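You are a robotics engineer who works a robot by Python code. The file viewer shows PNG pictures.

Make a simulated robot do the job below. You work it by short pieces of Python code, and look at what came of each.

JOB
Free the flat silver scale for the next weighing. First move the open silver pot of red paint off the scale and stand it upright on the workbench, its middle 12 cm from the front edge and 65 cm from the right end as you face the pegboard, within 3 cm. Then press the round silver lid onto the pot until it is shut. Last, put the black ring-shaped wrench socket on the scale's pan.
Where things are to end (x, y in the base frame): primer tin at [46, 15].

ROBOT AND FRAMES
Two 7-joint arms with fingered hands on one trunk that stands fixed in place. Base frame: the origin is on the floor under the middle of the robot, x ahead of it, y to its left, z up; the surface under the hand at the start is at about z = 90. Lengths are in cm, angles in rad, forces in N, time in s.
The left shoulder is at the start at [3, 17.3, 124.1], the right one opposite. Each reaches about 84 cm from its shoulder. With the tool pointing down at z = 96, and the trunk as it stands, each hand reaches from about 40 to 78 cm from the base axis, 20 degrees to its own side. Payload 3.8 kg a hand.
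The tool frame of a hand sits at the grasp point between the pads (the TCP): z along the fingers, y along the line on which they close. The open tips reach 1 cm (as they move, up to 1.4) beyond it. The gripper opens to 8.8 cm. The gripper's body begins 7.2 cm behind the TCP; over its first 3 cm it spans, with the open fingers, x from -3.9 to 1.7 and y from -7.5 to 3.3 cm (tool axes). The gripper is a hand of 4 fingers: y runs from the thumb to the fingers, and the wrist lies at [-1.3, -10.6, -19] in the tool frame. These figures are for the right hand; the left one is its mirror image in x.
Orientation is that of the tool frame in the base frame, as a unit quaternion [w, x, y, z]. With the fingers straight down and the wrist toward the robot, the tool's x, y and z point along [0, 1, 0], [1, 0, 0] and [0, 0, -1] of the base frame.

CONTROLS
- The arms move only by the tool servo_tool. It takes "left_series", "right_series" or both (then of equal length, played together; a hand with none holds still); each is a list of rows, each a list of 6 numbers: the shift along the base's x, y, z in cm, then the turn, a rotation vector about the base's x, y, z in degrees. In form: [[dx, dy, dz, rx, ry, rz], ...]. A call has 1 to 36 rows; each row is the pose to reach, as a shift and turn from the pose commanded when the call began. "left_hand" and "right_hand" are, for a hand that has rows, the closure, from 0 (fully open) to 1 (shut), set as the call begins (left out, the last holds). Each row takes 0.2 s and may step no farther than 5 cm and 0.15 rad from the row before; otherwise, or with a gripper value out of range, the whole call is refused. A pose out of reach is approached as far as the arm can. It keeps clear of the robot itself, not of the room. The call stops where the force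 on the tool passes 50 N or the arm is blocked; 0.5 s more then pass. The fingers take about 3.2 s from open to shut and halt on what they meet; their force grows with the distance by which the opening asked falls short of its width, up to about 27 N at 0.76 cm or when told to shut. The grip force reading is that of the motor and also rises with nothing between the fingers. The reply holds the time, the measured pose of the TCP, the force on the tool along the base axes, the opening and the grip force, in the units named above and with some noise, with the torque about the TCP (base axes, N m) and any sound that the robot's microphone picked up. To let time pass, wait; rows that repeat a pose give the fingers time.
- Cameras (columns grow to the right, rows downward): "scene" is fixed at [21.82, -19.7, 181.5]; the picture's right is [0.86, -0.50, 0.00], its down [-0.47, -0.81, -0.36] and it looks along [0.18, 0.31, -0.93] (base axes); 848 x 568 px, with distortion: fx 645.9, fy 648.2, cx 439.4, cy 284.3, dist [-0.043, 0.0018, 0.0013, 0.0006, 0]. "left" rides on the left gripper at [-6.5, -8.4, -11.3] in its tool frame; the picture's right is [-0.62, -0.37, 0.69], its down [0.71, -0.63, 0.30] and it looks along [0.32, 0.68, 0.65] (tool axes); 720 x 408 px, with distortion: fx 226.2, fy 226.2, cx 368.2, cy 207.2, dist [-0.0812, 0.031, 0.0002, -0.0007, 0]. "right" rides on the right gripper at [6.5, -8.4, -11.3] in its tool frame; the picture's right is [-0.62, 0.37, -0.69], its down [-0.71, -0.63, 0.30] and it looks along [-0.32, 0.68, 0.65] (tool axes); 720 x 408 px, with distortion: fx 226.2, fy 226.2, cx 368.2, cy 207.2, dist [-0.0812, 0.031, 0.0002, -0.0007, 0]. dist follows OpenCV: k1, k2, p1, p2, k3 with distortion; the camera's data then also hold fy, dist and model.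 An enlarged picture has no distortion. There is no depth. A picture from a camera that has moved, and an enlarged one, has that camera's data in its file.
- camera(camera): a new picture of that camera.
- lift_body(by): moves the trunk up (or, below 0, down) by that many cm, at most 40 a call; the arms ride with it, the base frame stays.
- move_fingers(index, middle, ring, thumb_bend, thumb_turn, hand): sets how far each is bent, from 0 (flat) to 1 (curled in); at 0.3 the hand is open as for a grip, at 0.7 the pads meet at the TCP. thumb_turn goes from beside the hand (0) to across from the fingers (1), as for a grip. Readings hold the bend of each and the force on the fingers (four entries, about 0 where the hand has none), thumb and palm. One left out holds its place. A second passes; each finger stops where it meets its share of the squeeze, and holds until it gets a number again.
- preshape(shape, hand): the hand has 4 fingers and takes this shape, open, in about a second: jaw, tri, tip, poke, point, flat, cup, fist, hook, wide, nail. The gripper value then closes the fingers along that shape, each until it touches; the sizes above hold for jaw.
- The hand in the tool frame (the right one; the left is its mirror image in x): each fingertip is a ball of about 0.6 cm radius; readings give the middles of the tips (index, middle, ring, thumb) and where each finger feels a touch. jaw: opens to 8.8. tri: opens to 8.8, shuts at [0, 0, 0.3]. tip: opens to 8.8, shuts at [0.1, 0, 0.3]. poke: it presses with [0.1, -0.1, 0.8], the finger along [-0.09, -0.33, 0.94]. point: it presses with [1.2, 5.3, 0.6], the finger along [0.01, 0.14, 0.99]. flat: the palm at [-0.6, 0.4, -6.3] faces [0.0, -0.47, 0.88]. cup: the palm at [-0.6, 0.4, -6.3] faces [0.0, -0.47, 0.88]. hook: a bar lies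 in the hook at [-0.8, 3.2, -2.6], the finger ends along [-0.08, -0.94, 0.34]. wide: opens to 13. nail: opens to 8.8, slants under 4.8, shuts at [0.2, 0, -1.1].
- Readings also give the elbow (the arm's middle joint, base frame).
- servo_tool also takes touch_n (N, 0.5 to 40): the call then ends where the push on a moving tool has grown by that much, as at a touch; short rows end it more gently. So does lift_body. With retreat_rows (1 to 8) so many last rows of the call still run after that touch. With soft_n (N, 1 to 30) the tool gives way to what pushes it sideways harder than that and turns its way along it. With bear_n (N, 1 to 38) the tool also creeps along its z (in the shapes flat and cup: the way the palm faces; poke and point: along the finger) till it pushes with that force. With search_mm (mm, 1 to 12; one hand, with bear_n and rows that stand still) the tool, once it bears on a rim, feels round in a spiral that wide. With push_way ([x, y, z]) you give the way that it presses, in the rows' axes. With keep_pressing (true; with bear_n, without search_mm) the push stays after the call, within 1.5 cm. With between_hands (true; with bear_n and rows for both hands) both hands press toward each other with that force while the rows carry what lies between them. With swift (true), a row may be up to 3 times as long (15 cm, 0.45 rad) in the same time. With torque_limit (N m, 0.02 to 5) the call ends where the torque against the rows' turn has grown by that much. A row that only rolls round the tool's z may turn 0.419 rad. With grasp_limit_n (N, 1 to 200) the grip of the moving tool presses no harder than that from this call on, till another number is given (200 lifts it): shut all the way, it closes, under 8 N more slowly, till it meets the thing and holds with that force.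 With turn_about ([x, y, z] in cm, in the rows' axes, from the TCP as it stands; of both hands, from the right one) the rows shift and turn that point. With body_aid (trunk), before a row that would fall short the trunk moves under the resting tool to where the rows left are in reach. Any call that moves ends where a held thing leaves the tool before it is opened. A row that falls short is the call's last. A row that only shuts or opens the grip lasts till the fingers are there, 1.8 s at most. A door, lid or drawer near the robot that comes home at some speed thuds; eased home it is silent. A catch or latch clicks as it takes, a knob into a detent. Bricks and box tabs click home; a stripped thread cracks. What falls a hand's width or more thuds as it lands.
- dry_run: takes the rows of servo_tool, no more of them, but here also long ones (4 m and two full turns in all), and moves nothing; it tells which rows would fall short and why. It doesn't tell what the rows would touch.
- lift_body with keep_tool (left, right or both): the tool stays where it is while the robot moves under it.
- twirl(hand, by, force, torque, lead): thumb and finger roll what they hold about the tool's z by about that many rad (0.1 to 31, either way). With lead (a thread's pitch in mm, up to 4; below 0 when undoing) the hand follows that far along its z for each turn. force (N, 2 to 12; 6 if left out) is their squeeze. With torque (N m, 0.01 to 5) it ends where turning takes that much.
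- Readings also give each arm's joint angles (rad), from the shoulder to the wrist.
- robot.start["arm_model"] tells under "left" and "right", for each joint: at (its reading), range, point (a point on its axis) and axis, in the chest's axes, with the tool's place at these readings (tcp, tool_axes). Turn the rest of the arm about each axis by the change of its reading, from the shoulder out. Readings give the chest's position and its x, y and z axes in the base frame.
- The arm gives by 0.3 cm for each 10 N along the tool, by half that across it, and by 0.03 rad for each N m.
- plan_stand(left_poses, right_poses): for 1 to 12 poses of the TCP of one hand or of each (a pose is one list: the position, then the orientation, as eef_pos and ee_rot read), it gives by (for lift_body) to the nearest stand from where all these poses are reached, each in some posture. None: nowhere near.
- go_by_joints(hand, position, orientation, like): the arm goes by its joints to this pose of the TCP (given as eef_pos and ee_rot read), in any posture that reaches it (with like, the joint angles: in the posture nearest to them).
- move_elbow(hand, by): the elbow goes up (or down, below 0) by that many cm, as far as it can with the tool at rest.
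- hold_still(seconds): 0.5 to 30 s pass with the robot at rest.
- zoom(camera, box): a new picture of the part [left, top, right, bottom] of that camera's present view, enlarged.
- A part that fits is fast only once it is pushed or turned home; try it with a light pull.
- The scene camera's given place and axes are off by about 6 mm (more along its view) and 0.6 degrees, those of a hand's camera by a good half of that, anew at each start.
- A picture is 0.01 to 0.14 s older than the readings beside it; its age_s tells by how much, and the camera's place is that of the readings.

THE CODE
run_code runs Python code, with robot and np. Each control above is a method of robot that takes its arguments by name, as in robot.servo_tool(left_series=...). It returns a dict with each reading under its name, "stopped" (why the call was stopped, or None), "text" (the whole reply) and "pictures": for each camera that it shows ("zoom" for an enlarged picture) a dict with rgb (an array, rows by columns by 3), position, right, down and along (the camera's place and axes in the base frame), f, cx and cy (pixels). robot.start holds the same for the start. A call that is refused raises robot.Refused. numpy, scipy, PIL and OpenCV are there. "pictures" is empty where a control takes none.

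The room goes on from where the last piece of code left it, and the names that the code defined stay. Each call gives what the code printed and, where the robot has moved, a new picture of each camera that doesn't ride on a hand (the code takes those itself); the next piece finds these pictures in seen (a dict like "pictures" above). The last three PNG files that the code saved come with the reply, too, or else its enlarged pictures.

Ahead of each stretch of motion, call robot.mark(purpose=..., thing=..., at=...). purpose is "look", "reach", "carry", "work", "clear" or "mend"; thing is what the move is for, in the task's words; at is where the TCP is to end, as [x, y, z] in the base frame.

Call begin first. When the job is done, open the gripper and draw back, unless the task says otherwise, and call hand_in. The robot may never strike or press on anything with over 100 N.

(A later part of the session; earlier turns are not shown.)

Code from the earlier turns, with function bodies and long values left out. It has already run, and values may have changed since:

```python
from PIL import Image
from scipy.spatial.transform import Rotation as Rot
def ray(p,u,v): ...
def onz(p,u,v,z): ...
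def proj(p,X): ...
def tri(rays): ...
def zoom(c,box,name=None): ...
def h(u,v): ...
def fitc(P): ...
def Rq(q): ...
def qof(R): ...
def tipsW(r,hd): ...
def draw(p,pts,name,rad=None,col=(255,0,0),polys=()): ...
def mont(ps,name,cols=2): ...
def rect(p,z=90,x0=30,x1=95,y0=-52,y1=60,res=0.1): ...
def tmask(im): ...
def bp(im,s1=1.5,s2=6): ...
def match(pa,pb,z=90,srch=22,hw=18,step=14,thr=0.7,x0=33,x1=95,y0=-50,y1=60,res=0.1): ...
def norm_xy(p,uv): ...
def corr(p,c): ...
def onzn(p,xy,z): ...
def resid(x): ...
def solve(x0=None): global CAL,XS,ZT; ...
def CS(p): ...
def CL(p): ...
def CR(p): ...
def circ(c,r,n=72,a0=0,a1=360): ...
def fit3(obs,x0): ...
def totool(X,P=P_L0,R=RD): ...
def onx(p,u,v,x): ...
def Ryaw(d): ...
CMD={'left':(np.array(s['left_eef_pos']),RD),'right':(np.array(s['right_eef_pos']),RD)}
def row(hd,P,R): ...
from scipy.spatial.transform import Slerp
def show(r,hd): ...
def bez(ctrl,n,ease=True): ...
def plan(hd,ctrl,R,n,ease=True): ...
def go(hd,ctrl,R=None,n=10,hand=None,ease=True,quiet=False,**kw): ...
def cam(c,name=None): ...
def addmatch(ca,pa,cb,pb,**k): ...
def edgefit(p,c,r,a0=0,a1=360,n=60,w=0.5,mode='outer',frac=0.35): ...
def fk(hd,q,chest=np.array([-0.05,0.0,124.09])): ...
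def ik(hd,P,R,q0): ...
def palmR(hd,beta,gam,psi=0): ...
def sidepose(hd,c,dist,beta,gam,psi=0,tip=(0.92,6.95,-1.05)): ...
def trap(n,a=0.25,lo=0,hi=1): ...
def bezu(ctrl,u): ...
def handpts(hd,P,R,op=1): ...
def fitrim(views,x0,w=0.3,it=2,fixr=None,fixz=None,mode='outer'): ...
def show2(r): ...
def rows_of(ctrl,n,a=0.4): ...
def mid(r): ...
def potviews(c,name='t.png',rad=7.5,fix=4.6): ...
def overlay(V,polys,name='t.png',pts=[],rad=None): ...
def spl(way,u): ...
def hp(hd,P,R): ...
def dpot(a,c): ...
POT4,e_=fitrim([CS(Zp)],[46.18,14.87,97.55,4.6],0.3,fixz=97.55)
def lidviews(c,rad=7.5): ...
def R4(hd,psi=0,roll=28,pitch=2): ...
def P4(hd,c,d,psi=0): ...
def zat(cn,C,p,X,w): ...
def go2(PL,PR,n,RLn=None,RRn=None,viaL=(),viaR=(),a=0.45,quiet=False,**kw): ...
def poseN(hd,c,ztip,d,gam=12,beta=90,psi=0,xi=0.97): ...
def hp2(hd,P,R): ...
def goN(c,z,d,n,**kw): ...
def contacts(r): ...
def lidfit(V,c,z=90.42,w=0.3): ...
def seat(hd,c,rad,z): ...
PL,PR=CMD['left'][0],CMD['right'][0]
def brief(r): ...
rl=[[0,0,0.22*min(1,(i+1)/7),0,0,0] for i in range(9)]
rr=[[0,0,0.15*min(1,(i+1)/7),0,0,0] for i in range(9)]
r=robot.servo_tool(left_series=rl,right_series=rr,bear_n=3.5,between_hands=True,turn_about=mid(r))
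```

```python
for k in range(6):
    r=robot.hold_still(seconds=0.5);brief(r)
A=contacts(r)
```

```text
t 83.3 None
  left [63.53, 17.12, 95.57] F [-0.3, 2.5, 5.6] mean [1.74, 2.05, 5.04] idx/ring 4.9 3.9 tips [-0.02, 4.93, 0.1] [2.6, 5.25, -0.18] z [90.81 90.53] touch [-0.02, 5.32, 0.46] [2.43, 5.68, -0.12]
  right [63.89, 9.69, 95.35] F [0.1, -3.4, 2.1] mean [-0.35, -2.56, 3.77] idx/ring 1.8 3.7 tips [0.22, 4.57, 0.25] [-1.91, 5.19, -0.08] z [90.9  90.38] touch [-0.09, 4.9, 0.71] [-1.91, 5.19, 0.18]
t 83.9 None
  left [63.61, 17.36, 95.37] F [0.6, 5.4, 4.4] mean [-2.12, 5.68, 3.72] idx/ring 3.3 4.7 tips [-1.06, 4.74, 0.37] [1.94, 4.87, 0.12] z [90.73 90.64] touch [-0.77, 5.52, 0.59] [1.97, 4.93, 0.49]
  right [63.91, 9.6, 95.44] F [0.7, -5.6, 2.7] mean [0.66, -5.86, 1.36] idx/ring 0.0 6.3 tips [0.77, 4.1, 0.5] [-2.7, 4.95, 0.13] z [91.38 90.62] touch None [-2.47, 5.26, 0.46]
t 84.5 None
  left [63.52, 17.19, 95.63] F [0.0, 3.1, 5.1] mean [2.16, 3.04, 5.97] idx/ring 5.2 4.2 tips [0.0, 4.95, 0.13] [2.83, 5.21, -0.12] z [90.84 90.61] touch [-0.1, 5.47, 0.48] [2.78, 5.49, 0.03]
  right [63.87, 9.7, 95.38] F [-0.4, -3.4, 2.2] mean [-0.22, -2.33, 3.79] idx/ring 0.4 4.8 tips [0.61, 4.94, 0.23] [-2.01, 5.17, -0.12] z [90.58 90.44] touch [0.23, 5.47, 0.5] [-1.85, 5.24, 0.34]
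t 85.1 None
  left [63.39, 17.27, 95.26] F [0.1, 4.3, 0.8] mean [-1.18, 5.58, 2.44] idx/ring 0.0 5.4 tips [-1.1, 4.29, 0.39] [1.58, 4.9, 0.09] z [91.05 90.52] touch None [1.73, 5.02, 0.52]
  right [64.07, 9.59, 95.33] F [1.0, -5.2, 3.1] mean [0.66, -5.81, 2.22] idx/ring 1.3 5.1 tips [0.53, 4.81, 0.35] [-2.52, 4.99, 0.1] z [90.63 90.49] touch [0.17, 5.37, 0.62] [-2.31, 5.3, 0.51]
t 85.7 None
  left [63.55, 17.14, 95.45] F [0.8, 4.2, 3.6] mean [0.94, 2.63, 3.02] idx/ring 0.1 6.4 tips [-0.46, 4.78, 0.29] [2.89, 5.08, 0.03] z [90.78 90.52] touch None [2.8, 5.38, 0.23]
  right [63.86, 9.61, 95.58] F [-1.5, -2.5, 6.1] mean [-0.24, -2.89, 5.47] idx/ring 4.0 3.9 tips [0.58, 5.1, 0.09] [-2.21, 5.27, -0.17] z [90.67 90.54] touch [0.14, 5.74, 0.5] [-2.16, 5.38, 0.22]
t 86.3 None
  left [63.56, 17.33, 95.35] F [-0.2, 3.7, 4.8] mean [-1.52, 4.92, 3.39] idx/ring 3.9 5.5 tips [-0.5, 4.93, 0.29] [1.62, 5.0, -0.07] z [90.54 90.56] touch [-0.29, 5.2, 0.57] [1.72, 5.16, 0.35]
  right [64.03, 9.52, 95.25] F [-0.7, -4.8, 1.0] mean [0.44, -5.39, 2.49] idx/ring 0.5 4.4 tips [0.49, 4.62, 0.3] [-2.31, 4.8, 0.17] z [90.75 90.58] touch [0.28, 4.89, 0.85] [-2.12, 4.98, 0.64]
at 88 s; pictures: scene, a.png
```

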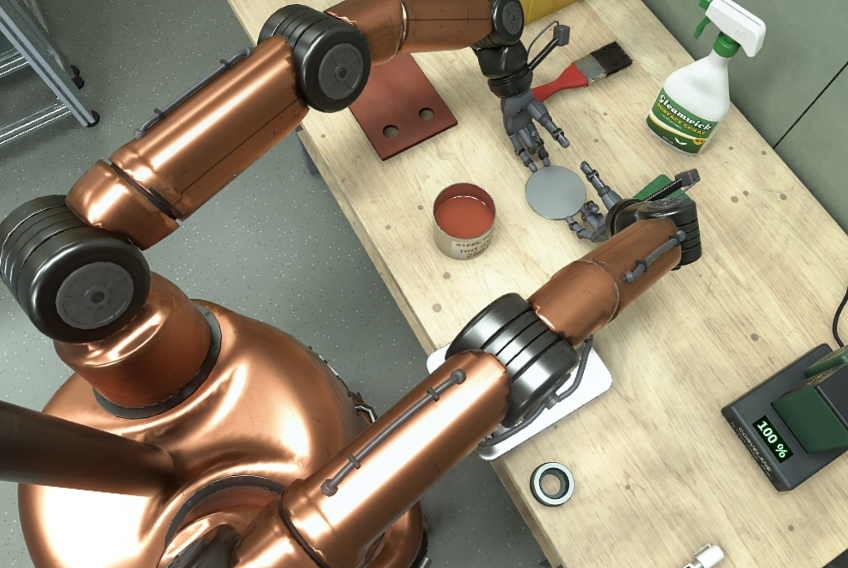

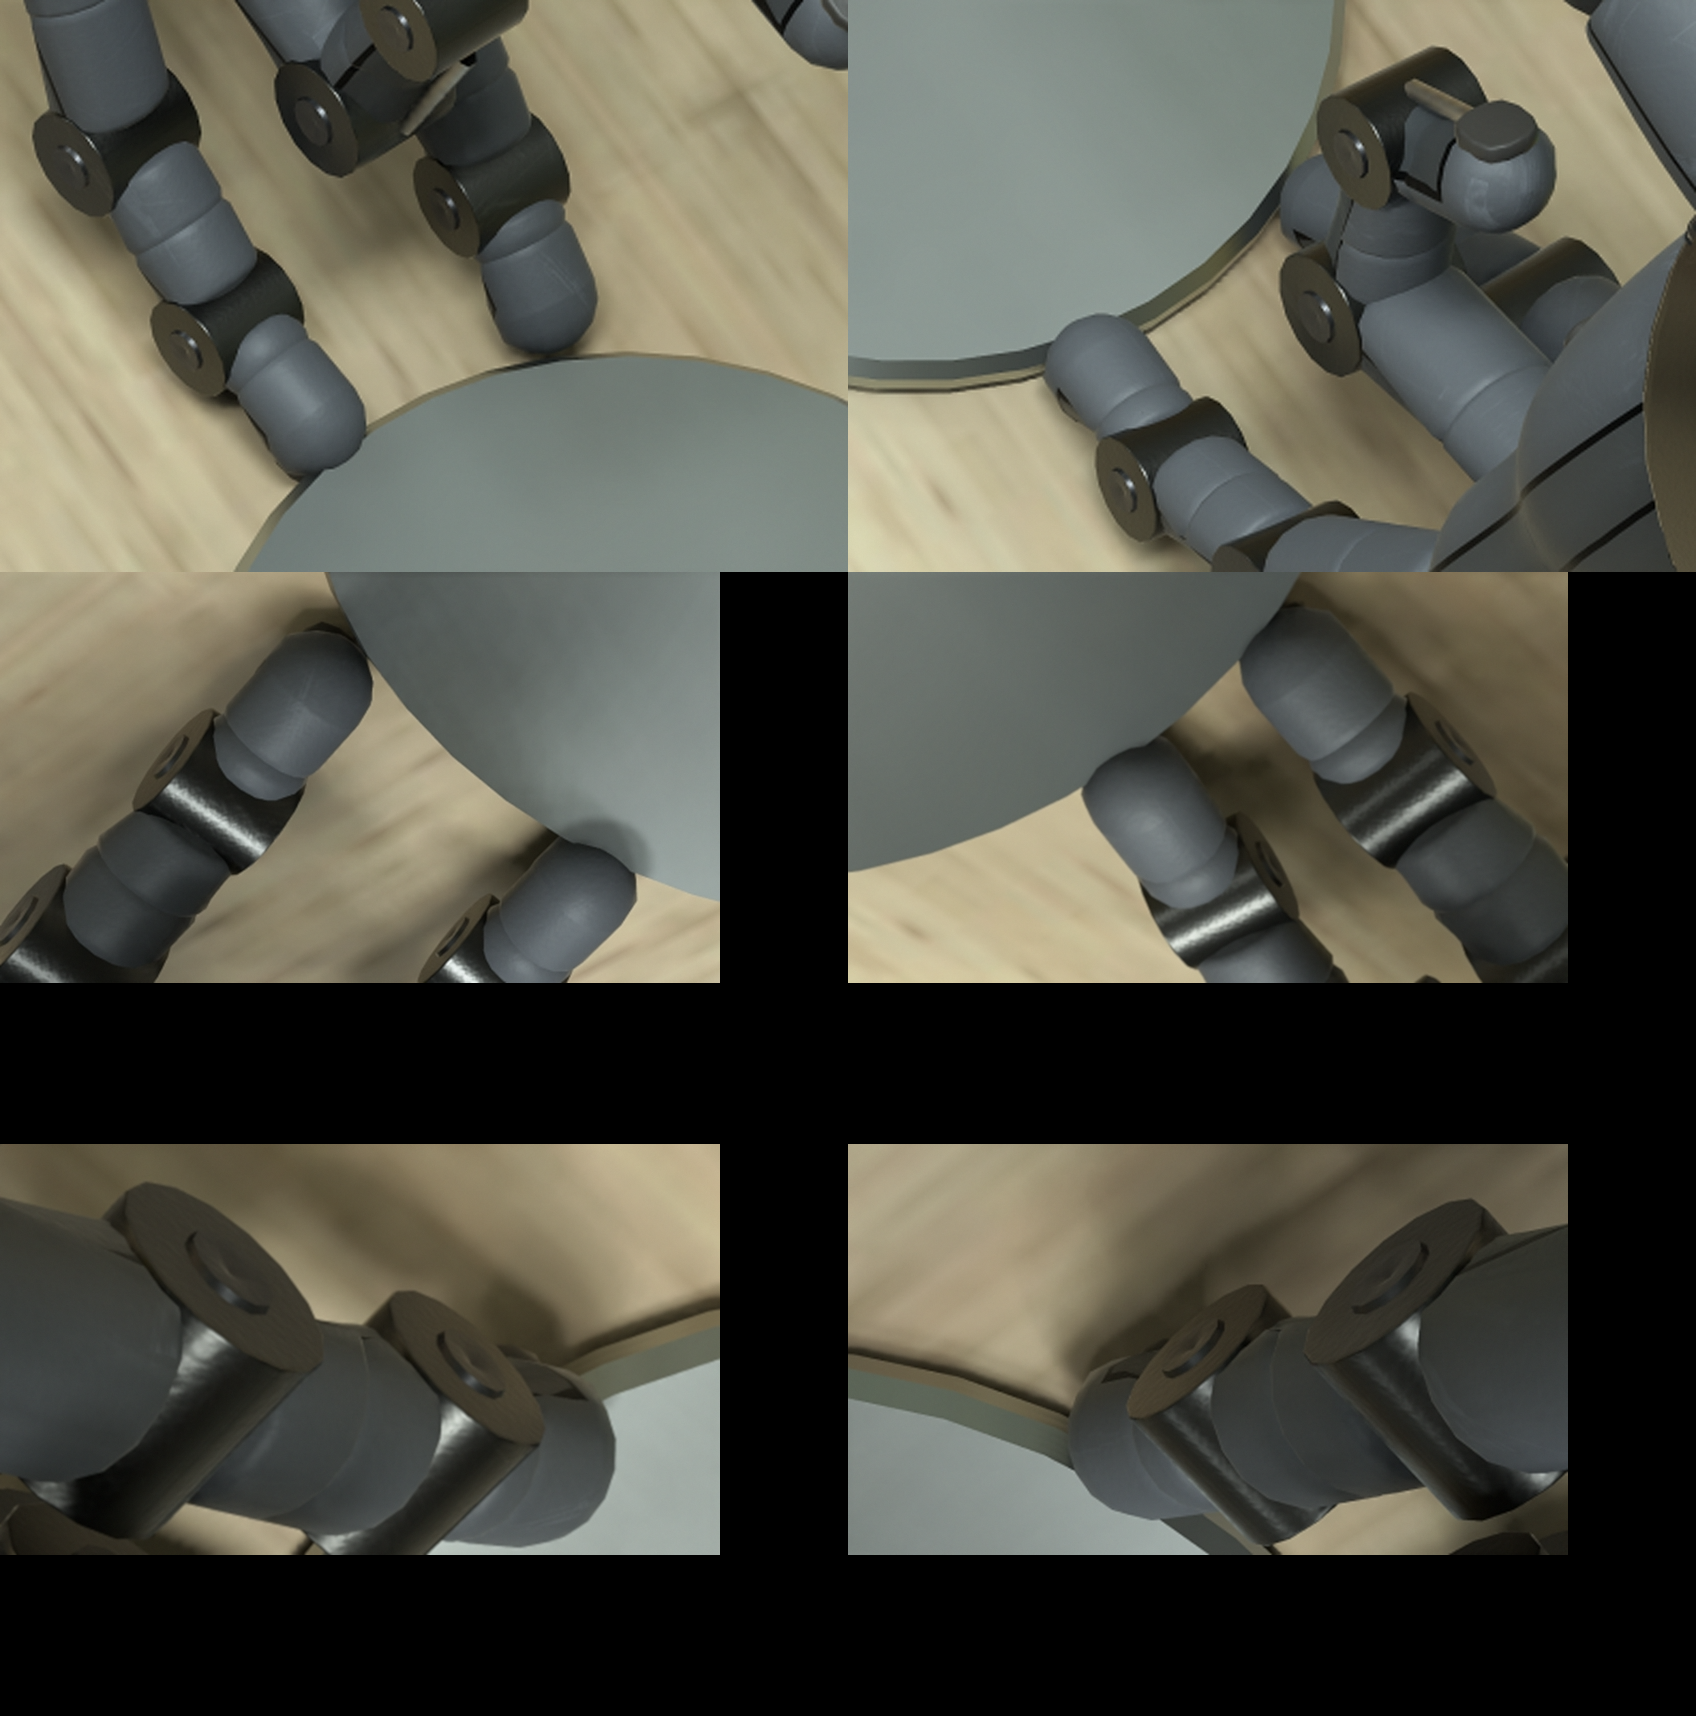

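```python
for hd in('left','right'): CMD[hd]=(np.array(r[hd+'_eef_pos']),CMD[hd][1])
PL=CMD['left'][0]+[-0.8,2.5,2.5];PR=CMD['right'][0]+[-0.5,-1.2,2.0]
robot.mark(purpose='mend',thing='round silver lid',at=[float(a) for a in PR])
r=go2(PL,PR,4,viaL=[CMD['left'][0]+[0,1.3,0.2]],viaR=[CMD['right'][0]+[0,-1.2,0.2]],quiet=True);brief(r)
S10=cam('scene');Zs=CS(zoom('scene',[330,100,520,300]))
Image.fromarray(rect(Zs,90,28,60,10,42,0.04)).save('a.png')
V=lidviews([62.5,13.4,90.5],7);far=edgefit(V[0],[62.5,13.4,90.35],4.85,-50,125,40,0.5,'outer');A_=onzn(V[0],norm_xy(V[0],far),90.35);print(fitc(A_),lidfit(V,[62.5,13.4]))
RP=palmR('left',90,28,35);RDg=Ryaw(45)
q=r['left_joint angles'];sl=[]
for P in([45,34,100],[29,34,97],[30,31,90.3],[31.8,28.6,90.3],[31.8,28.6,100],[41.5,17.5,99],[41.5,17.5,97.8]):
    q,e=ik('left',np.array(P,float),RP,q);pts=fk('left',q)[2];print(P,q,round(e,2),pts[3],pts[5]);sl.append(row('left',P,RP))
print(robot.dry_run(left_series=sl)['text'])
q=r['right_joint angles'];sr=[]
for P in([65,11,94],[64.5,11.4,91],[57,24,91],[48,24.6,91],[37.3,24.6,91],[40,22,103]):
    q,e=ik('right',np.array(P,float),RDg,q);pts=fk('right',q)[2];print(P,q,round(e,2),pts[3],pts[5]);sr.append(row('right',P,RDg))
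print(robot.dry_run(right_series=sr,left_series=[sl[0]]+[sl[1]]*5)['text'])
```

```text
t 89.2 None
  left [62.7, 19.41, 97.78] F [-0.7, 0.0, 0.7] mean None idx/ring 0.0 0.0 tips [-0.5, 4.64, 0.28] [2.3, 4.99, -0.05] z [93.24 92.97] touch None None
  right [63.38, 8.72, 97.32] F [0.2, -0.5, 0.4] mean None idx/ring 0.1 0.0 tips [0.51, 4.88, 0.27] [-2.25, 5.0, 0.0] z [92.56 92.49] touch None None
(array([62.39, 13.51]), np.float64(4.860800569381175), np.float64(0.02197910132120662)) [[62.32 13.44  4.89]
 [62.38 13.43  4.76]
 [62.39 13.45  4.95]]
[45, 34, 100] [0.92 0.79 0.1  1.73 0.85 0.83 0.58] 0.01 [ 18.59  43.05 136.18] [ 33.09  48.84 110.59]
[29, 34, 97] [1.23 0.73 0.05 2.05 0.85 0.82 0.17] 0.0 [ 11.07  46.05 136.82] [ 17.08  48.83 107.59]
[30, 31, 90.3] [1.25 0.94 0.11 1.99 0.93 0.69 0.04] 0.0 [ 12.14  47.83 130.2 ] [ 18.08  45.83 100.89]
[31.8, 28.6, 90.3] [1.23 0.96 0.16 2.03 0.99 0.61 0.01] 0.0 [ 12.97  47.66 129.75] [ 19.88  43.43 100.89]
[31.8, 28.6, 100] [1.19 0.64 0.17 2.22 0.96 0.68 0.16] 0.0 [ 11.71  44.56 139.41] [ 19.88  43.43 110.59]
[41.5, 17.5, 99] [ 0.96  0.82  0.38  2.22  1.49  0.38 -0.09] 0.01 [ 18.9   43.21 135.4 ] [ 29.59  32.34 109.59]
[41.5, 17.5, 97.8] [ 0.96  0.86  0.37  2.2   1.51  0.38 -0.13] 0.0 [ 19.19  43.53 134.18] [ 29.58  32.33 108.39]
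every row is in reach
left fingertips at the last pose, as now bent (base frame): [[42.0, 17.2, 93.2], [38.6, 19.9, 98.0], [39.6, 15.9, 92.8], [41.5, 17.1, 102.8]]
[65, 11, 94] [-0.24  1.49  0.05  0.78 -0.07  0.41 -0.57] 0.01 [ 34.34  -9.54 126.06] [ 58.4    2.63 112.98]
[64.5, 11.4, 91] [-0.23  1.56  0.06  0.75 -0.07  0.38 -0.58] 0.0 [ 34.29  -9.12 123.89] [ 57.9    3.02 109.97]
[57, 24, 91] [-0.56  1.6  -0.14  0.84  0.01  0.26 -0.28] 0.0 [ 30.37  -0.15 125.74] [ 50.4   15.62 109.97]
[48, 24.6, 91] [-0.74  1.43 -0.2   1.34  0.09 -0.04 -0.2 ] 0.0 [ 27.31   2.33 132.48] [ 41.41  16.22 109.97]
[37.3, 24.6, 91] [-0.95  1.34 -0.21  1.72  0.22 -0.3  -0.15] 0.0 [ 22.22   5.5  136.65] [ 30.7   16.22 109.97]
[40, 22, 103] [-0.96  1.02 -0.27  1.83  0.19 -0.09 -0.19] 0.0 [ 20.39  -0.04 145.27] [ 33.4   13.62 121.97]
every row is in reach
left fingertips at the last pose, as now bent (base frame): [[29.5, 33.7, 92.4], [26.1, 36.4, 97.2], [27.1, 32.4, 92.0], [29.0, 33.6, 102.0]]
right fingertips at the last pose, as now bent (base frame): [[43.0, 26.2, 102.8], [40.1, 21.6, 107.0], [45.0, 24.3, 103.0], [36.3, 18.9, 102.9]]
at 89 s; pictures: scene, a.png
```

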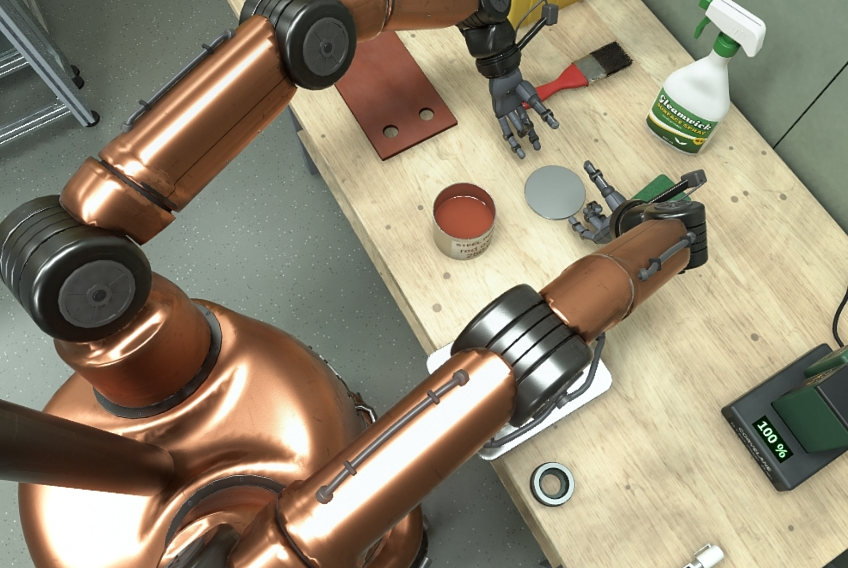

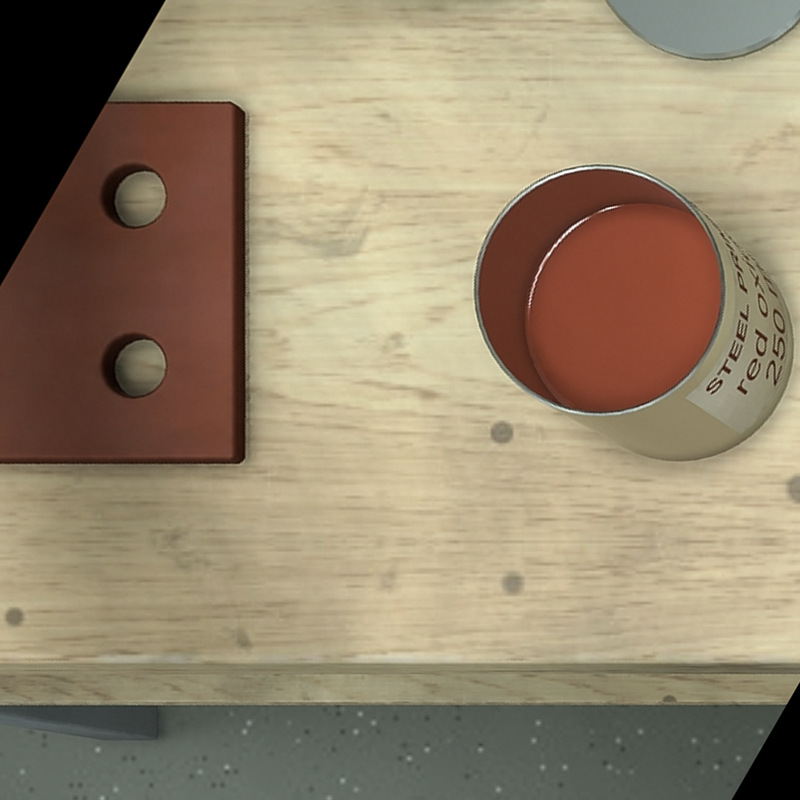

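```python
LC=np.array([62.39,13.48]);n=22
PIN=np.array([31.55,28.8,90.25]);zt=RP.apply([0,0,1])
P0,Ra=CMD['left']
TLp=spl([P0,[48,30,100],[33,35,98.3],[28.8,33.8,93.5],PIN-2.6*zt+[0,0,0.25],PIN],trap(n,0.3));TLr=Slerp([0,1],Rot.concatenate([Ra,RP]))(trap(n,0.35,0,0.7))
P0,Ra=CMD['right'];PS=np.r_[LC+3.75*np.array([.707,-.707]),91.0]
TRr=Slerp([0,1],Rot.concatenate([Ra,RDg]))(trap(n,0.3,0,0.78))
ti=np.array([0,4.7,0.3]);t0=P0+Ra.apply(ti);t1=PS+RDg.apply(ti)
TRp=bezu([t0,t0+[0,1,0.8],t1+[-.3,-.5,3.0],t1+[0,0,3.5],t1],trap(n,0.3))-TRr.apply(ti)
for i in range(n):
    a=TLp[i]+TLr[i].apply([[0,2.2,.3],[2.3,5,0],[-6.5,-8.4,-11.3],[0,-4,0]]);b=TRp[i]+TRr[i].apply([[0,4.5,.35],[0,-4.55,.24],[6.5,-8.4,-11.3],[-2.2,2.5,-3]])
    print(i,a[0],a[1][2].round(1),b[0],b[1],round(dpot(a,POT4),1),round(dpot(b,POT4),1),round(np.linalg.norm(a[:,None]-b[None],axis=2).min(),1))
SER=dict(left_series=[row('left',p,q) for p,q in zip(TLp,TLr)],right_series=[row('right',p,q) for p,q in zip(TRp,TRr)])
print(robot.dry_run(**SER)['text'])
```

```text
0 [62.49 20.37 95.73] 93.1 [63.57  7.44 92.85] [ 63.3    9.9  101.56] 10.7 13.5 9.1
1 [61.76 21.01 95.95] 93.3 [63.57  7.55 92.91] [ 62.72  10.15 101.54] 10.3 13.2 9.6
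2 [60.58 22.02 96.27] 93.6 [63.62  7.75 93.  ] [ 61.86  10.51 101.44] 9.7 12.3 10.4
3 [58.99 23.29 96.65] 93.9 [63.75  8.07 93.11] [ 60.84  10.88 101.2 ] 9.1 11.2 11.5
4 [57.07 24.73 97.03] 94.3 [63.99  8.52 93.22] [ 59.85  11.2  100.81] 8.7 10.1 13.1
5 [54.92 26.21 97.35] 94.6 [64.33  9.08 93.32] [ 59.03  11.42 100.27] 8.6 9.1 14.9
6 [52.64 27.63 97.59] 94.8 [64.75  9.69 93.41] [58.42 11.5  99.63] 8.8 8.4 17.0
7 [50.3  28.9  97.74] 94.9 [65.2  10.32 93.48] [58.02 11.42 98.89] 9.4 7.9 19.1
8 [47.92 30.03 97.78] 95.0 [65.66 10.94 93.53] [57.85 11.18 98.08] 10.2 7.7 21.3
9 [45.38 31.14 97.72] 94.9 [66.12 11.52 93.54] [57.89 10.78 97.24] 11.5 7.8 23.9
10 [42.66 32.26 97.56] 94.8 [66.56 12.06 93.53] [58.16 10.25 96.38] 13.1 8.2 26.4
11 [39.89 33.3  97.3 ] 94.5 [66.95 12.54 93.47] [58.64  9.62 95.52] 14.9 8.9 28.2
12 [37.21 34.13 96.94] 94.1 [67.31 12.95 93.37] [59.31  8.93 94.71] 16.7 9.8 30.1
13 [34.73 34.64 96.48] 93.7 [67.61 13.28 93.21] [60.1   8.29 93.99] 18.3 10.5 32.0
14 [32.54 34.73 95.84] 93.0 [67.85 13.55 92.98] [60.86  7.81 93.39] 19.5 9.5 33.6
15 [30.24 34.34 93.85] 91.0 [68.02 13.75 92.67] [61.44  7.54 92.86] 20.6 8.8 35.3
16 [28.99 33.64 91.52] 88.7 [68.13 13.89 92.29] [61.73  7.49 92.4 ] 20.9 8.3 36.0
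17 [29.37 32.4  89.54] 86.7 [68.19 13.96 91.85] [61.79  7.56 91.96] 19.7 8.0 35.2
18 [30.15 30.83 88.34] 85.5 [68.21 14.   91.4 ] [61.81  7.6  91.51] 18.0 7.7 33.8
19 [30.9  29.64 88.12] 85.3 [68.22 14.01 91.01] [61.82  7.61 91.12] 16.7 7.4 32.4
20 [31.51 28.83 88.05] 85.3 [68.22 14.01 90.74] [61.82  7.61 90.85] 15.7 7.2 31.4
21 [31.72 28.55 88.05] 85.3 [68.22 14.01 90.65] [61.82  7.61 90.76] 15.3 7.2 31.1
every row is in reach
left fingertips at the last pose, as now bent (base frame): [[32.1, 28.5, 85.6], [28.6, 31.2, 90.5], [29.6, 27.2, 85.2], [31.5, 28.4, 95.2]]
right fingertips at the last pose, as now bent (base frame): [[68.0, 15.0, 90.8], [65.1, 10.4, 95.0], [70.1, 13.1, 91.0], [61.3, 7.7, 90.9]]
at 89 s; pictures: scene
```

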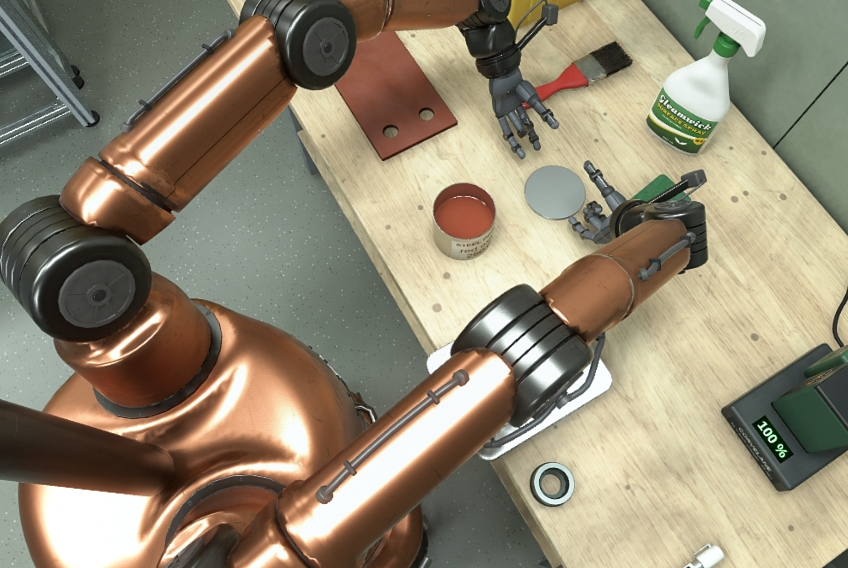

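```python
P0,Ra=CMD['left']
TLp=spl([P0,[48,30,100],[33,35,98.3],[29.3,33.5,93.5],PIN-2.2*zt],trap(n,0.3))
SER['left_series']=[row('left',p,q) for p,q in zip(TLp,TLr)]
robot.mark(purpose='reach',thing='round silver lid',at=[float(a) for a in PS])
r=robot.servo_tool(**SER,left_hand=0.66,right_hand=0.1)
if not r['stopped']: CMD['left']=(TLp[-1],RP);CMD['right']=(TRp[-1],RDg)
show2(r)
L11=cam('left');R11=cam('right');mont([L11,R11,zoom('scene',[490,130,660,250]),zoom('scene',[270,150,440,270])],'a.png')
```

```text
Traceback (most recent call last):
  File "code59", line 6, in <module>
    r=robot.servo_tool(**SER,left_hand=0.66,right_hand=0.1)
Refused: row 4 steps farther than a row can; nothing moved
at 89 s; pictures: scene
```

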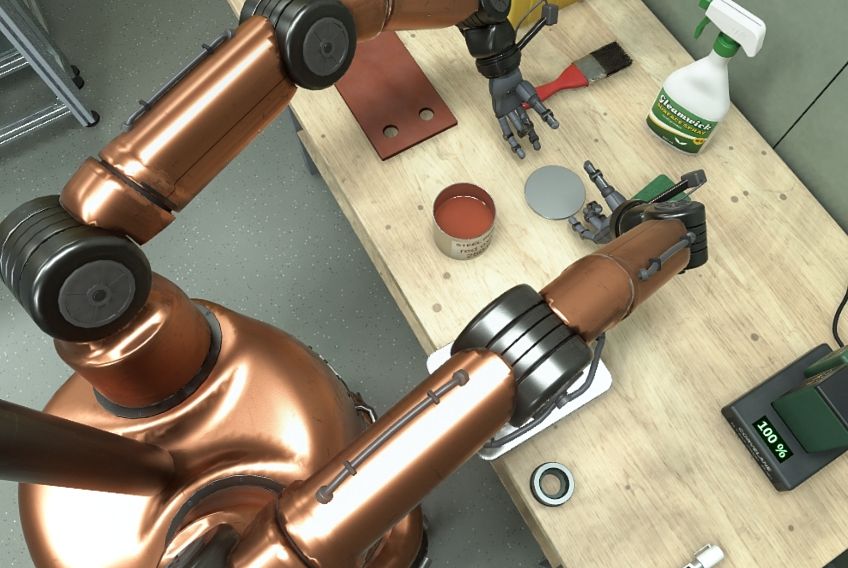

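```python
def maxstep(rows):
    a=np.r_[[[0]*6],rows];R=Rot.from_rotvec(np.radians(a[:,3:]))
    return np.linalg.norm(np.diff(a[:,:3],axis=0),axis=1).max(),(R[1:]*R[:-1].inv()).magnitude().max()
for n in range(22,34):
    P0,Ra=CMD['left']
    TLp=spl([P0,[48,30,100],[33,35,98.3],[29.3,33.5,93.5],PIN-2.2*zt],trap(n,0.3));TLr=Slerp([0,1],Rot.concatenate([Ra,RP]))(trap(n,0.35,0,0.7))
    P0,Ra=CMD['right'];TRr=Slerp([0,1],Rot.concatenate([Ra,RDg]))(trap(n,0.2,0,0.8))
    TRp=bezu([t0,t0+[0,1,0.8],t1+[-.3,-.5,3.0],t1+[0,0,3.5],t1],trap(n,0.3))-TRr.apply(ti)
    SER=dict(left_series=[row('left',p,q) for p,q in zip(TLp,TLr)],right_series=[row('right',p,q) for p,q in zip(TRp,TRr)])
    if maxstep(SER['right_series'])[1]<0.147: break
print(n,maxstep(SER['left_series']),maxstep(SER['right_series']))
r=robot.servo_tool(**SER,left_hand=0.66,right_hand=0.1)
if not r['stopped']: CMD['left']=(TLp[-1],RP);CMD['right']=(TRp[-1],RDg)
show2(r)
L11=cam('left');R11=cam('right');mont([L11,R11,zoom('scene',[490,130,660,250]),zoom('scene',[270,150,440,270])],'a.png')
```

```text
26 (np.float64(2.43687492165896), np.float64(0.041286943914764444)) (np.float64(0.5937807697183278), np.float64(0.14273146765852493))
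t 94.6 stopped None
left
  eef_pos=[30.28, 30.34, 90.18]
  ee_rot=[-0.213, 0.206, -0.674, 0.677]
  ft_force=[0.0, 0.4, 0.2]
  mean force=None
  width=2.83
  bend=[0.56, 0.93, 0.96, 0.57, 1.0]
  finger forces=[0.1, 0.1, 0.1, 0.0, 0.0, 0.0]
  tips [[30.5, 29.92, 88.12], [27.42, 33.14, 90.43], [25.9, 33.07, 90.69], [30.39, 30.15, 92.32]]
right
  eef_pos=[64.85, 11.23, 91.06]
  ee_rot=[-0.003, 0.384, 0.923, 0.001]
  ft_force=[-0.1, -0.5, 0.3]
  mean force=None
  width=7.81
  bend=[0.33, 0.93, 0.95, 0.35, 0.98]
  finger forces=[0.0, 0.1, 0.0, 0.1, 0.1, 0.0]
  tips [[67.98, 14.39, 90.81], [65.06, 10.33, 95.06], [65.97, 9.26, 95.6], [61.57, 8.03, 90.85]]
at 95 s; pictures: scene, a.png
```

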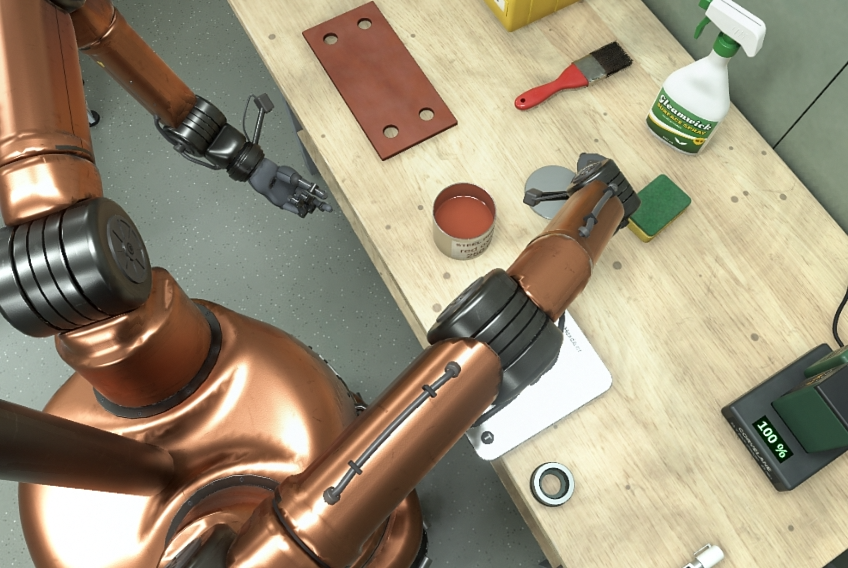

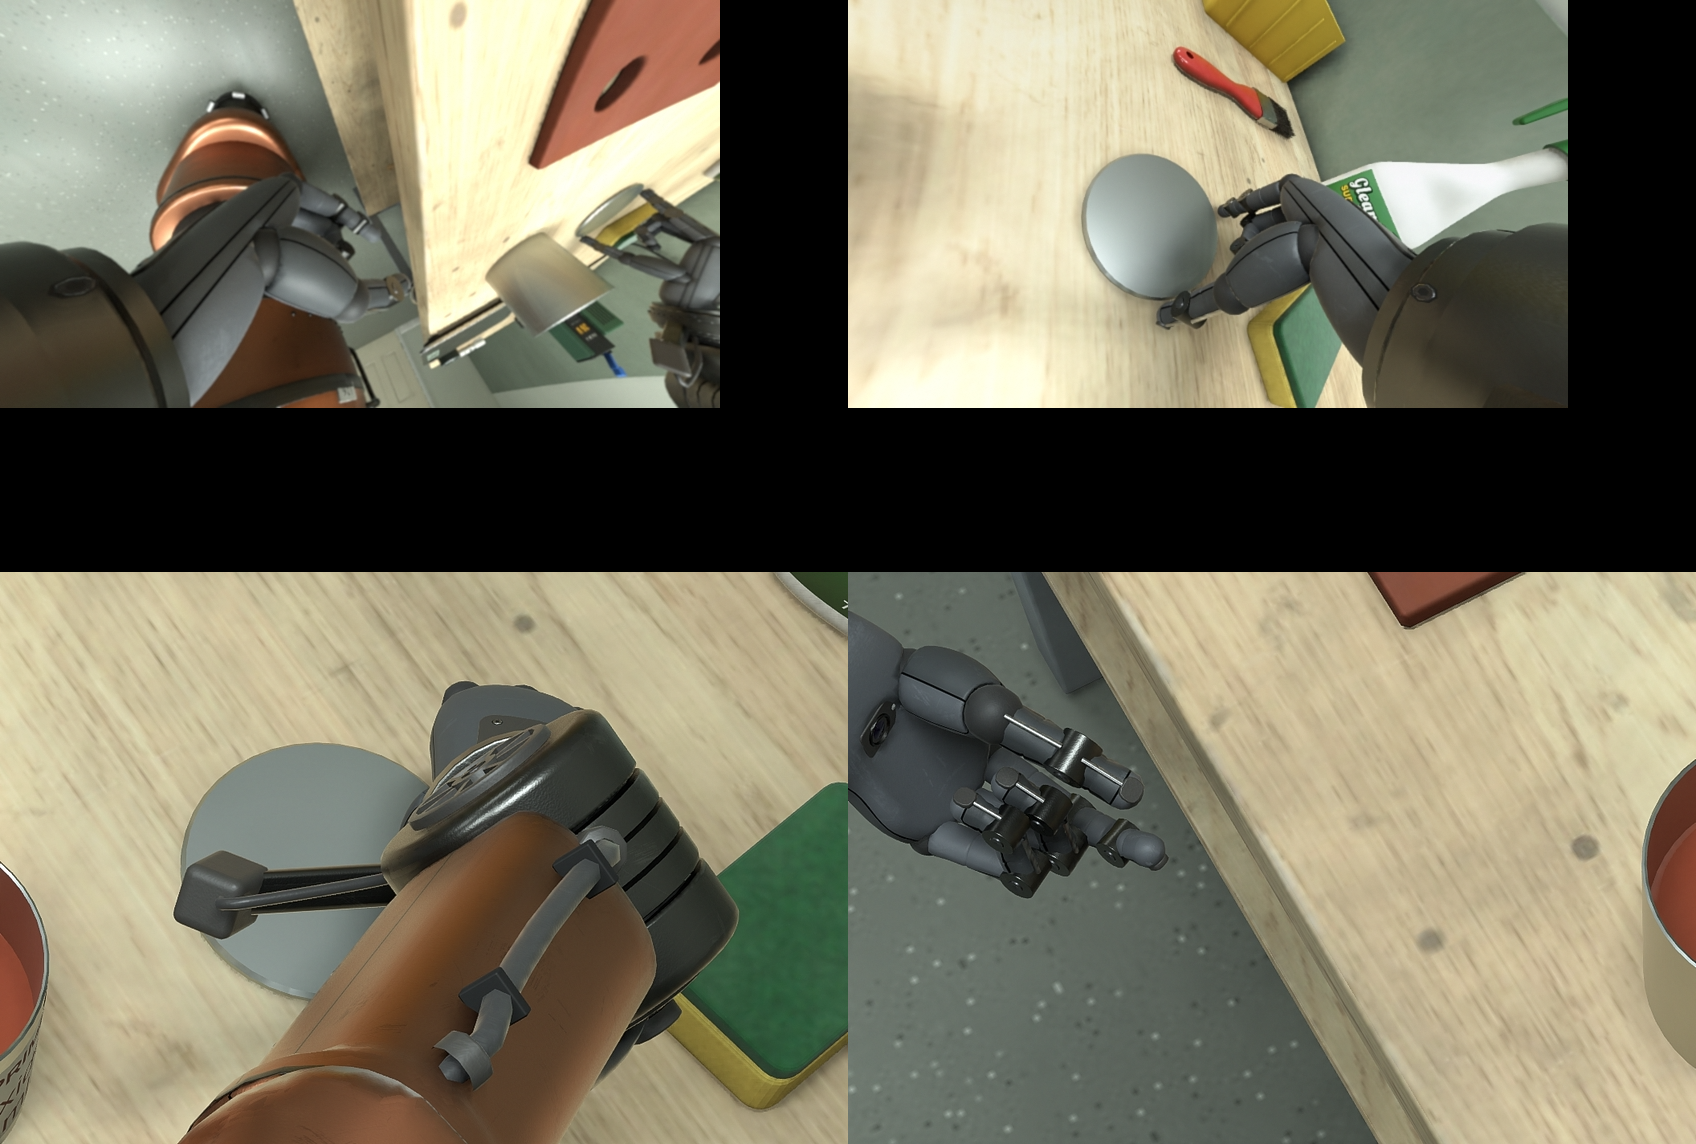

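```python
v=zat('left',CL,L11,[*LC,90.3],48);draw(v,[],'a.png');Image.open('a.png').resize((1440,822),Image.LANCZOS).save('a.png')
v2=zat('left',CL,L11,[LC[0]-3.6,LC[1]+3.2,90.3],22);draw(v2,[],'b.png',polys=[circ([*LC,90.0],4.86),circ([*LC,90.5],4.86)])
```

```text
at 95 s; pictures: a.png, b.png
```

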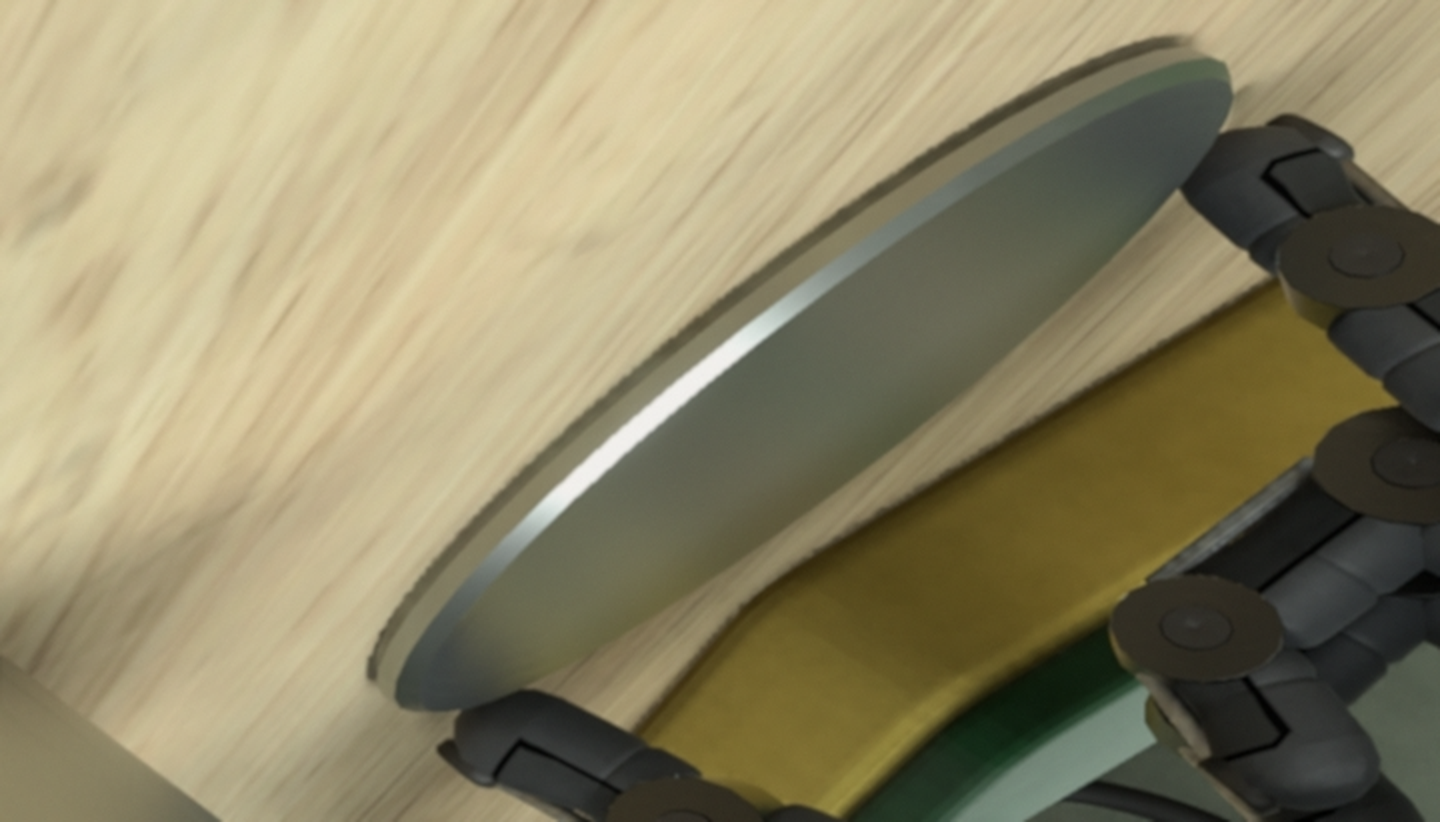

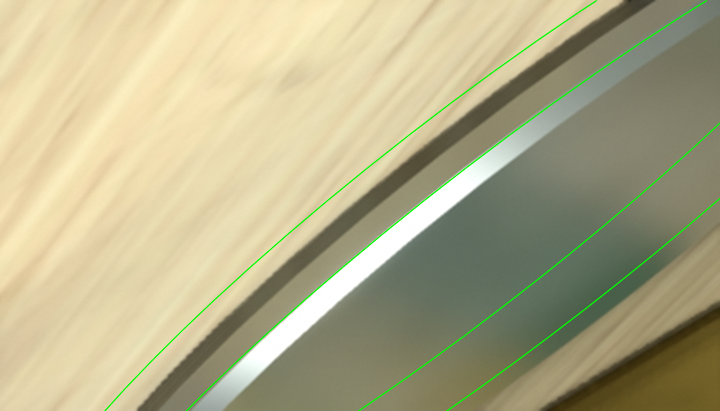

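```python
CMD['right']=(np.array(r['right_eef_pos']),RDg);CMD['left']=(np.array(r['left_eef_pos']),RP)
OD=np.array([2.1,-2.1,0]);ZD=90.92
robot.mark(purpose='carry',thing='round silver lid',at=[37.4,24.4,ZD])
c=[np.array([*LC,ZD])+OD+[-0.3,1.0,0],np.array([60.5,21,ZD])+OD,np.array([58,26.0,ZD])+OD,np.array([51.5,26.5,ZD])+OD]
r=go('right',c,n=15,quiet=True);show2(r)
V=lidviews([51.5,26.5,90.5],9);F=lidfit([V[0],V[2]],[51.5,26.5],w=0.6);print(F);overlay(V,[circ([51.5,26.5,90.4],4.86)])
```

```text
t 98.3 stopped None
left
  eef_pos=[30.26, 30.35, 90.18]
  ee_rot=[-0.213, 0.208, -0.674, 0.676]
  ft_force=[0.7, -0.3, -0.1]
  mean force=None
  width=2.83
  bend=[0.56, 0.93, 0.96, 0.57, 1.0]
  finger forces=[0.1, 0.0, 0.0, 0.0, 0.1, 0.0]
  tips [[30.48, 29.93, 88.12], [27.39, 33.15, 90.44], [25.88, 33.06, 90.71], [30.37, 30.16, 92.32]]
right
  eef_pos=[53.57, 24.31, 90.95]
  ee_rot=[-0.002, 0.385, 0.923, 0.002]
  ft_force=[0.3, -0.2, 0.5]
  mean force=None
  width=7.81
  bend=[0.33, 0.93, 0.95, 0.35, 0.98]
  finger forces=[0.2, 0.0, 0.0, 0.0, 0.1, 0.1]
  tips [[56.71, 27.46, 90.71], [53.77, 23.4, 94.94], [54.67, 22.33, 95.49], [50.29, 21.12, 90.73]]

[[51.58 26.25  5.08]
 [51.55 26.45  4.85]]
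at 98 s; pictures: scene, t.png
```

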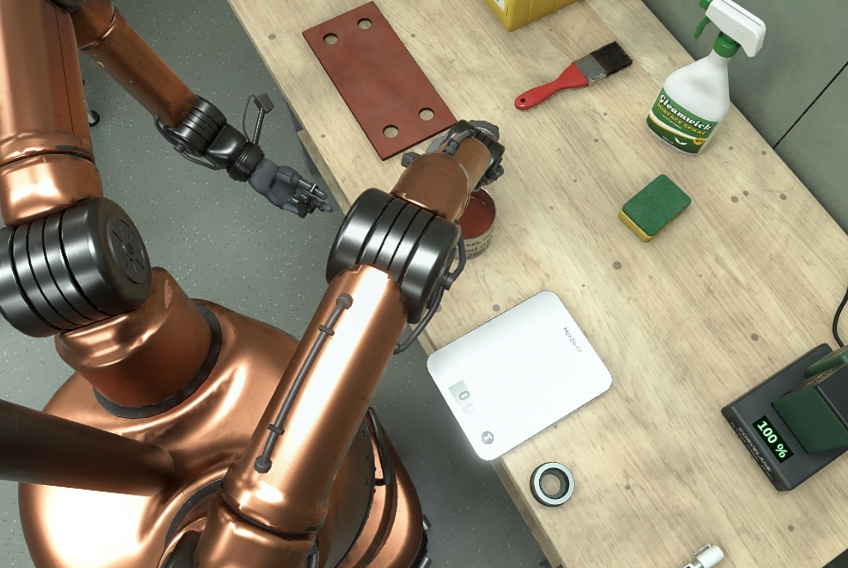

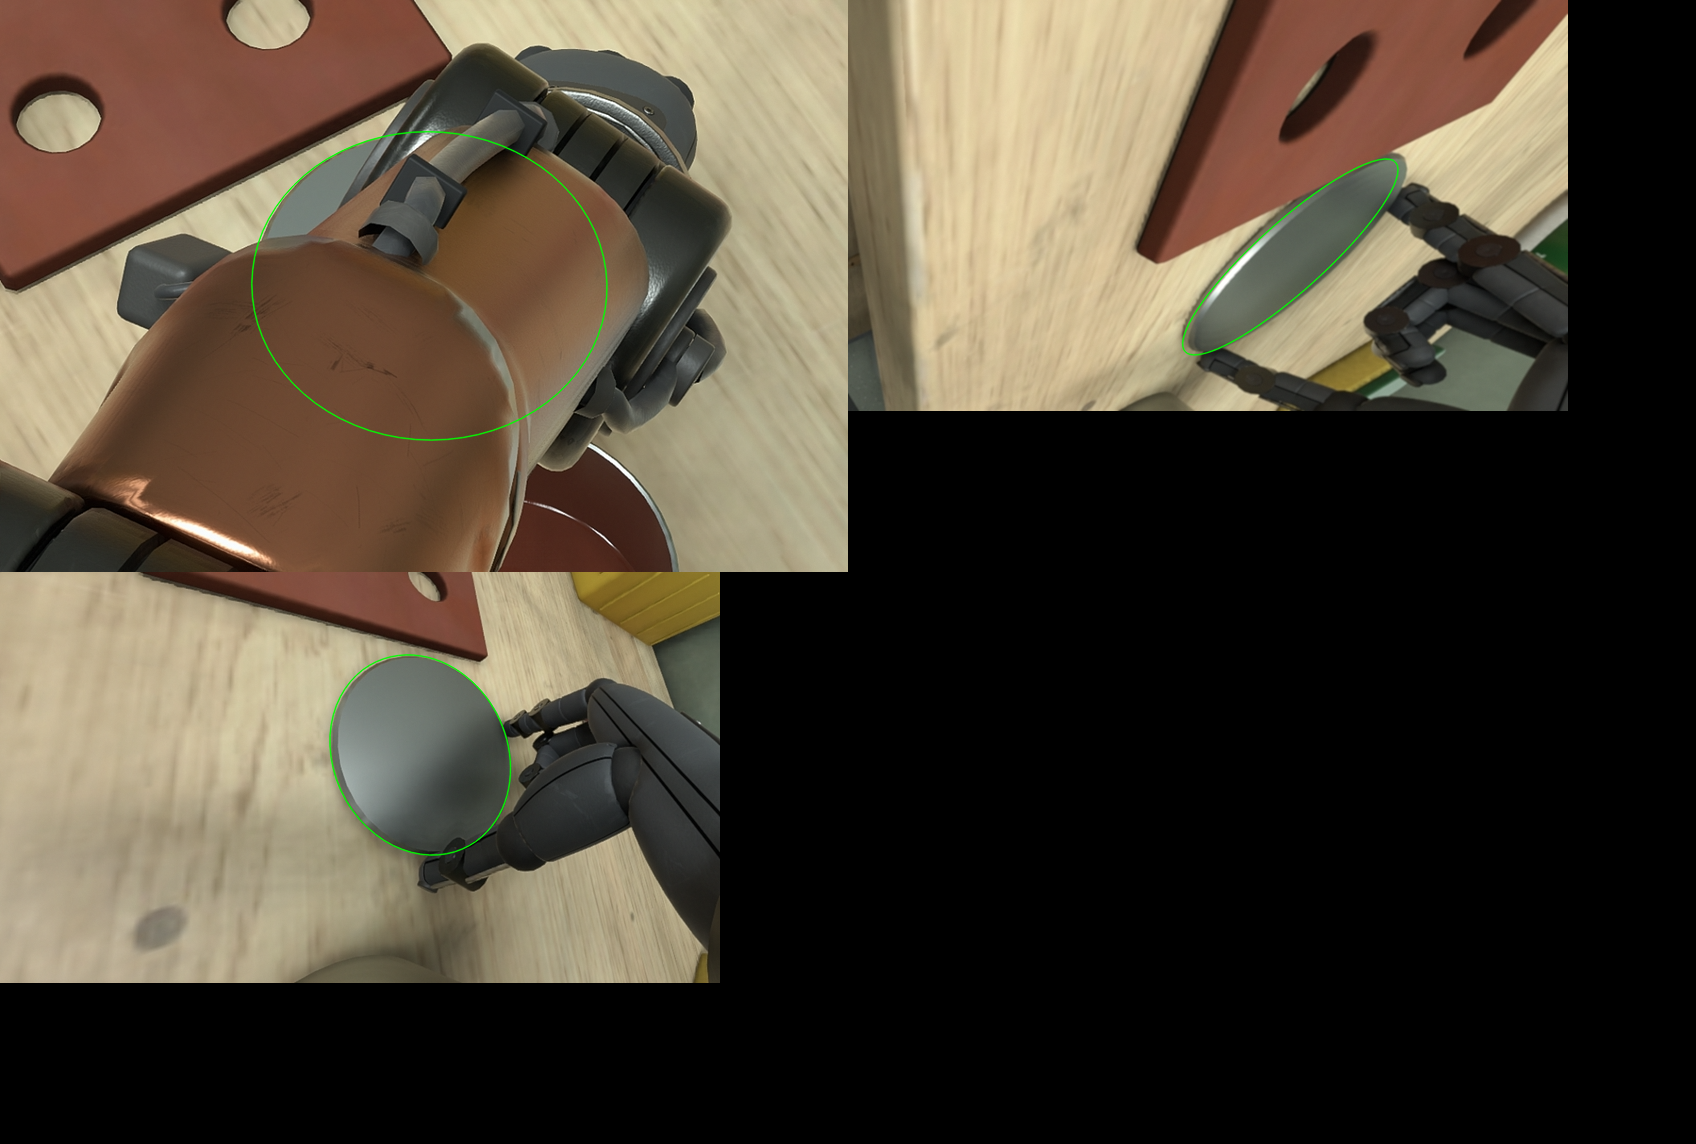

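```python
r=go('right',[np.array([46,26.8,ZD])+OD,np.array([35.45,26.7,ZD])+OD],n=15,quiet=True);show2(r)
V=lidviews([35.5,26.7,90.5],9);F=lidfit(V,[35.5,26.7],w=0.5);print(F);overlay(V,[circ([35.5,26.7,90.4],4.86)])
```

```text
t 101.8 stopped None
left
  eef_pos=[30.25, 30.35, 90.19]
  ee_rot=[-0.213, 0.208, -0.674, 0.676]
  ft_force=[0.2, 0.8, 0.1]
  mean force=None
  width=2.83
  bend=[0.56, 0.93, 0.96, 0.57, 1.0]
  finger forces=[0.0, 0.1, 0.0, 0.0, 0.0, 0.1]
  tips [[30.47, 29.93, 88.13], [27.38, 33.15, 90.45], [25.87, 33.06, 90.72], [30.36, 30.16, 92.33]]
right
  eef_pos=[37.48, 24.6, 90.84]
  ee_rot=[-0.003, 0.384, 0.923, 0.001]
  ft_force=[0.6, 0.3, 1.5]
  mean force=None
  width=7.86
  bend=[0.33, 0.93, 0.95, 0.35, 0.98]
  finger forces=[0.7, 0.0, 0.0, 0.1, 0.4, 0.0]
  tips [[40.76, 27.89, 90.54], [37.69, 23.7, 94.84], [38.6, 22.63, 95.38], [34.33, 21.33, 90.61]]
  touch [[0.02, 4.52, 0.81], None, None, [-0.16, -4.65, 0.81]]

[[35.61 26.79  4.56]
 [35.61 26.55  5.  ]
 [35.7  26.46  4.79]]
at 102 s; pictures: scene, t.png
```

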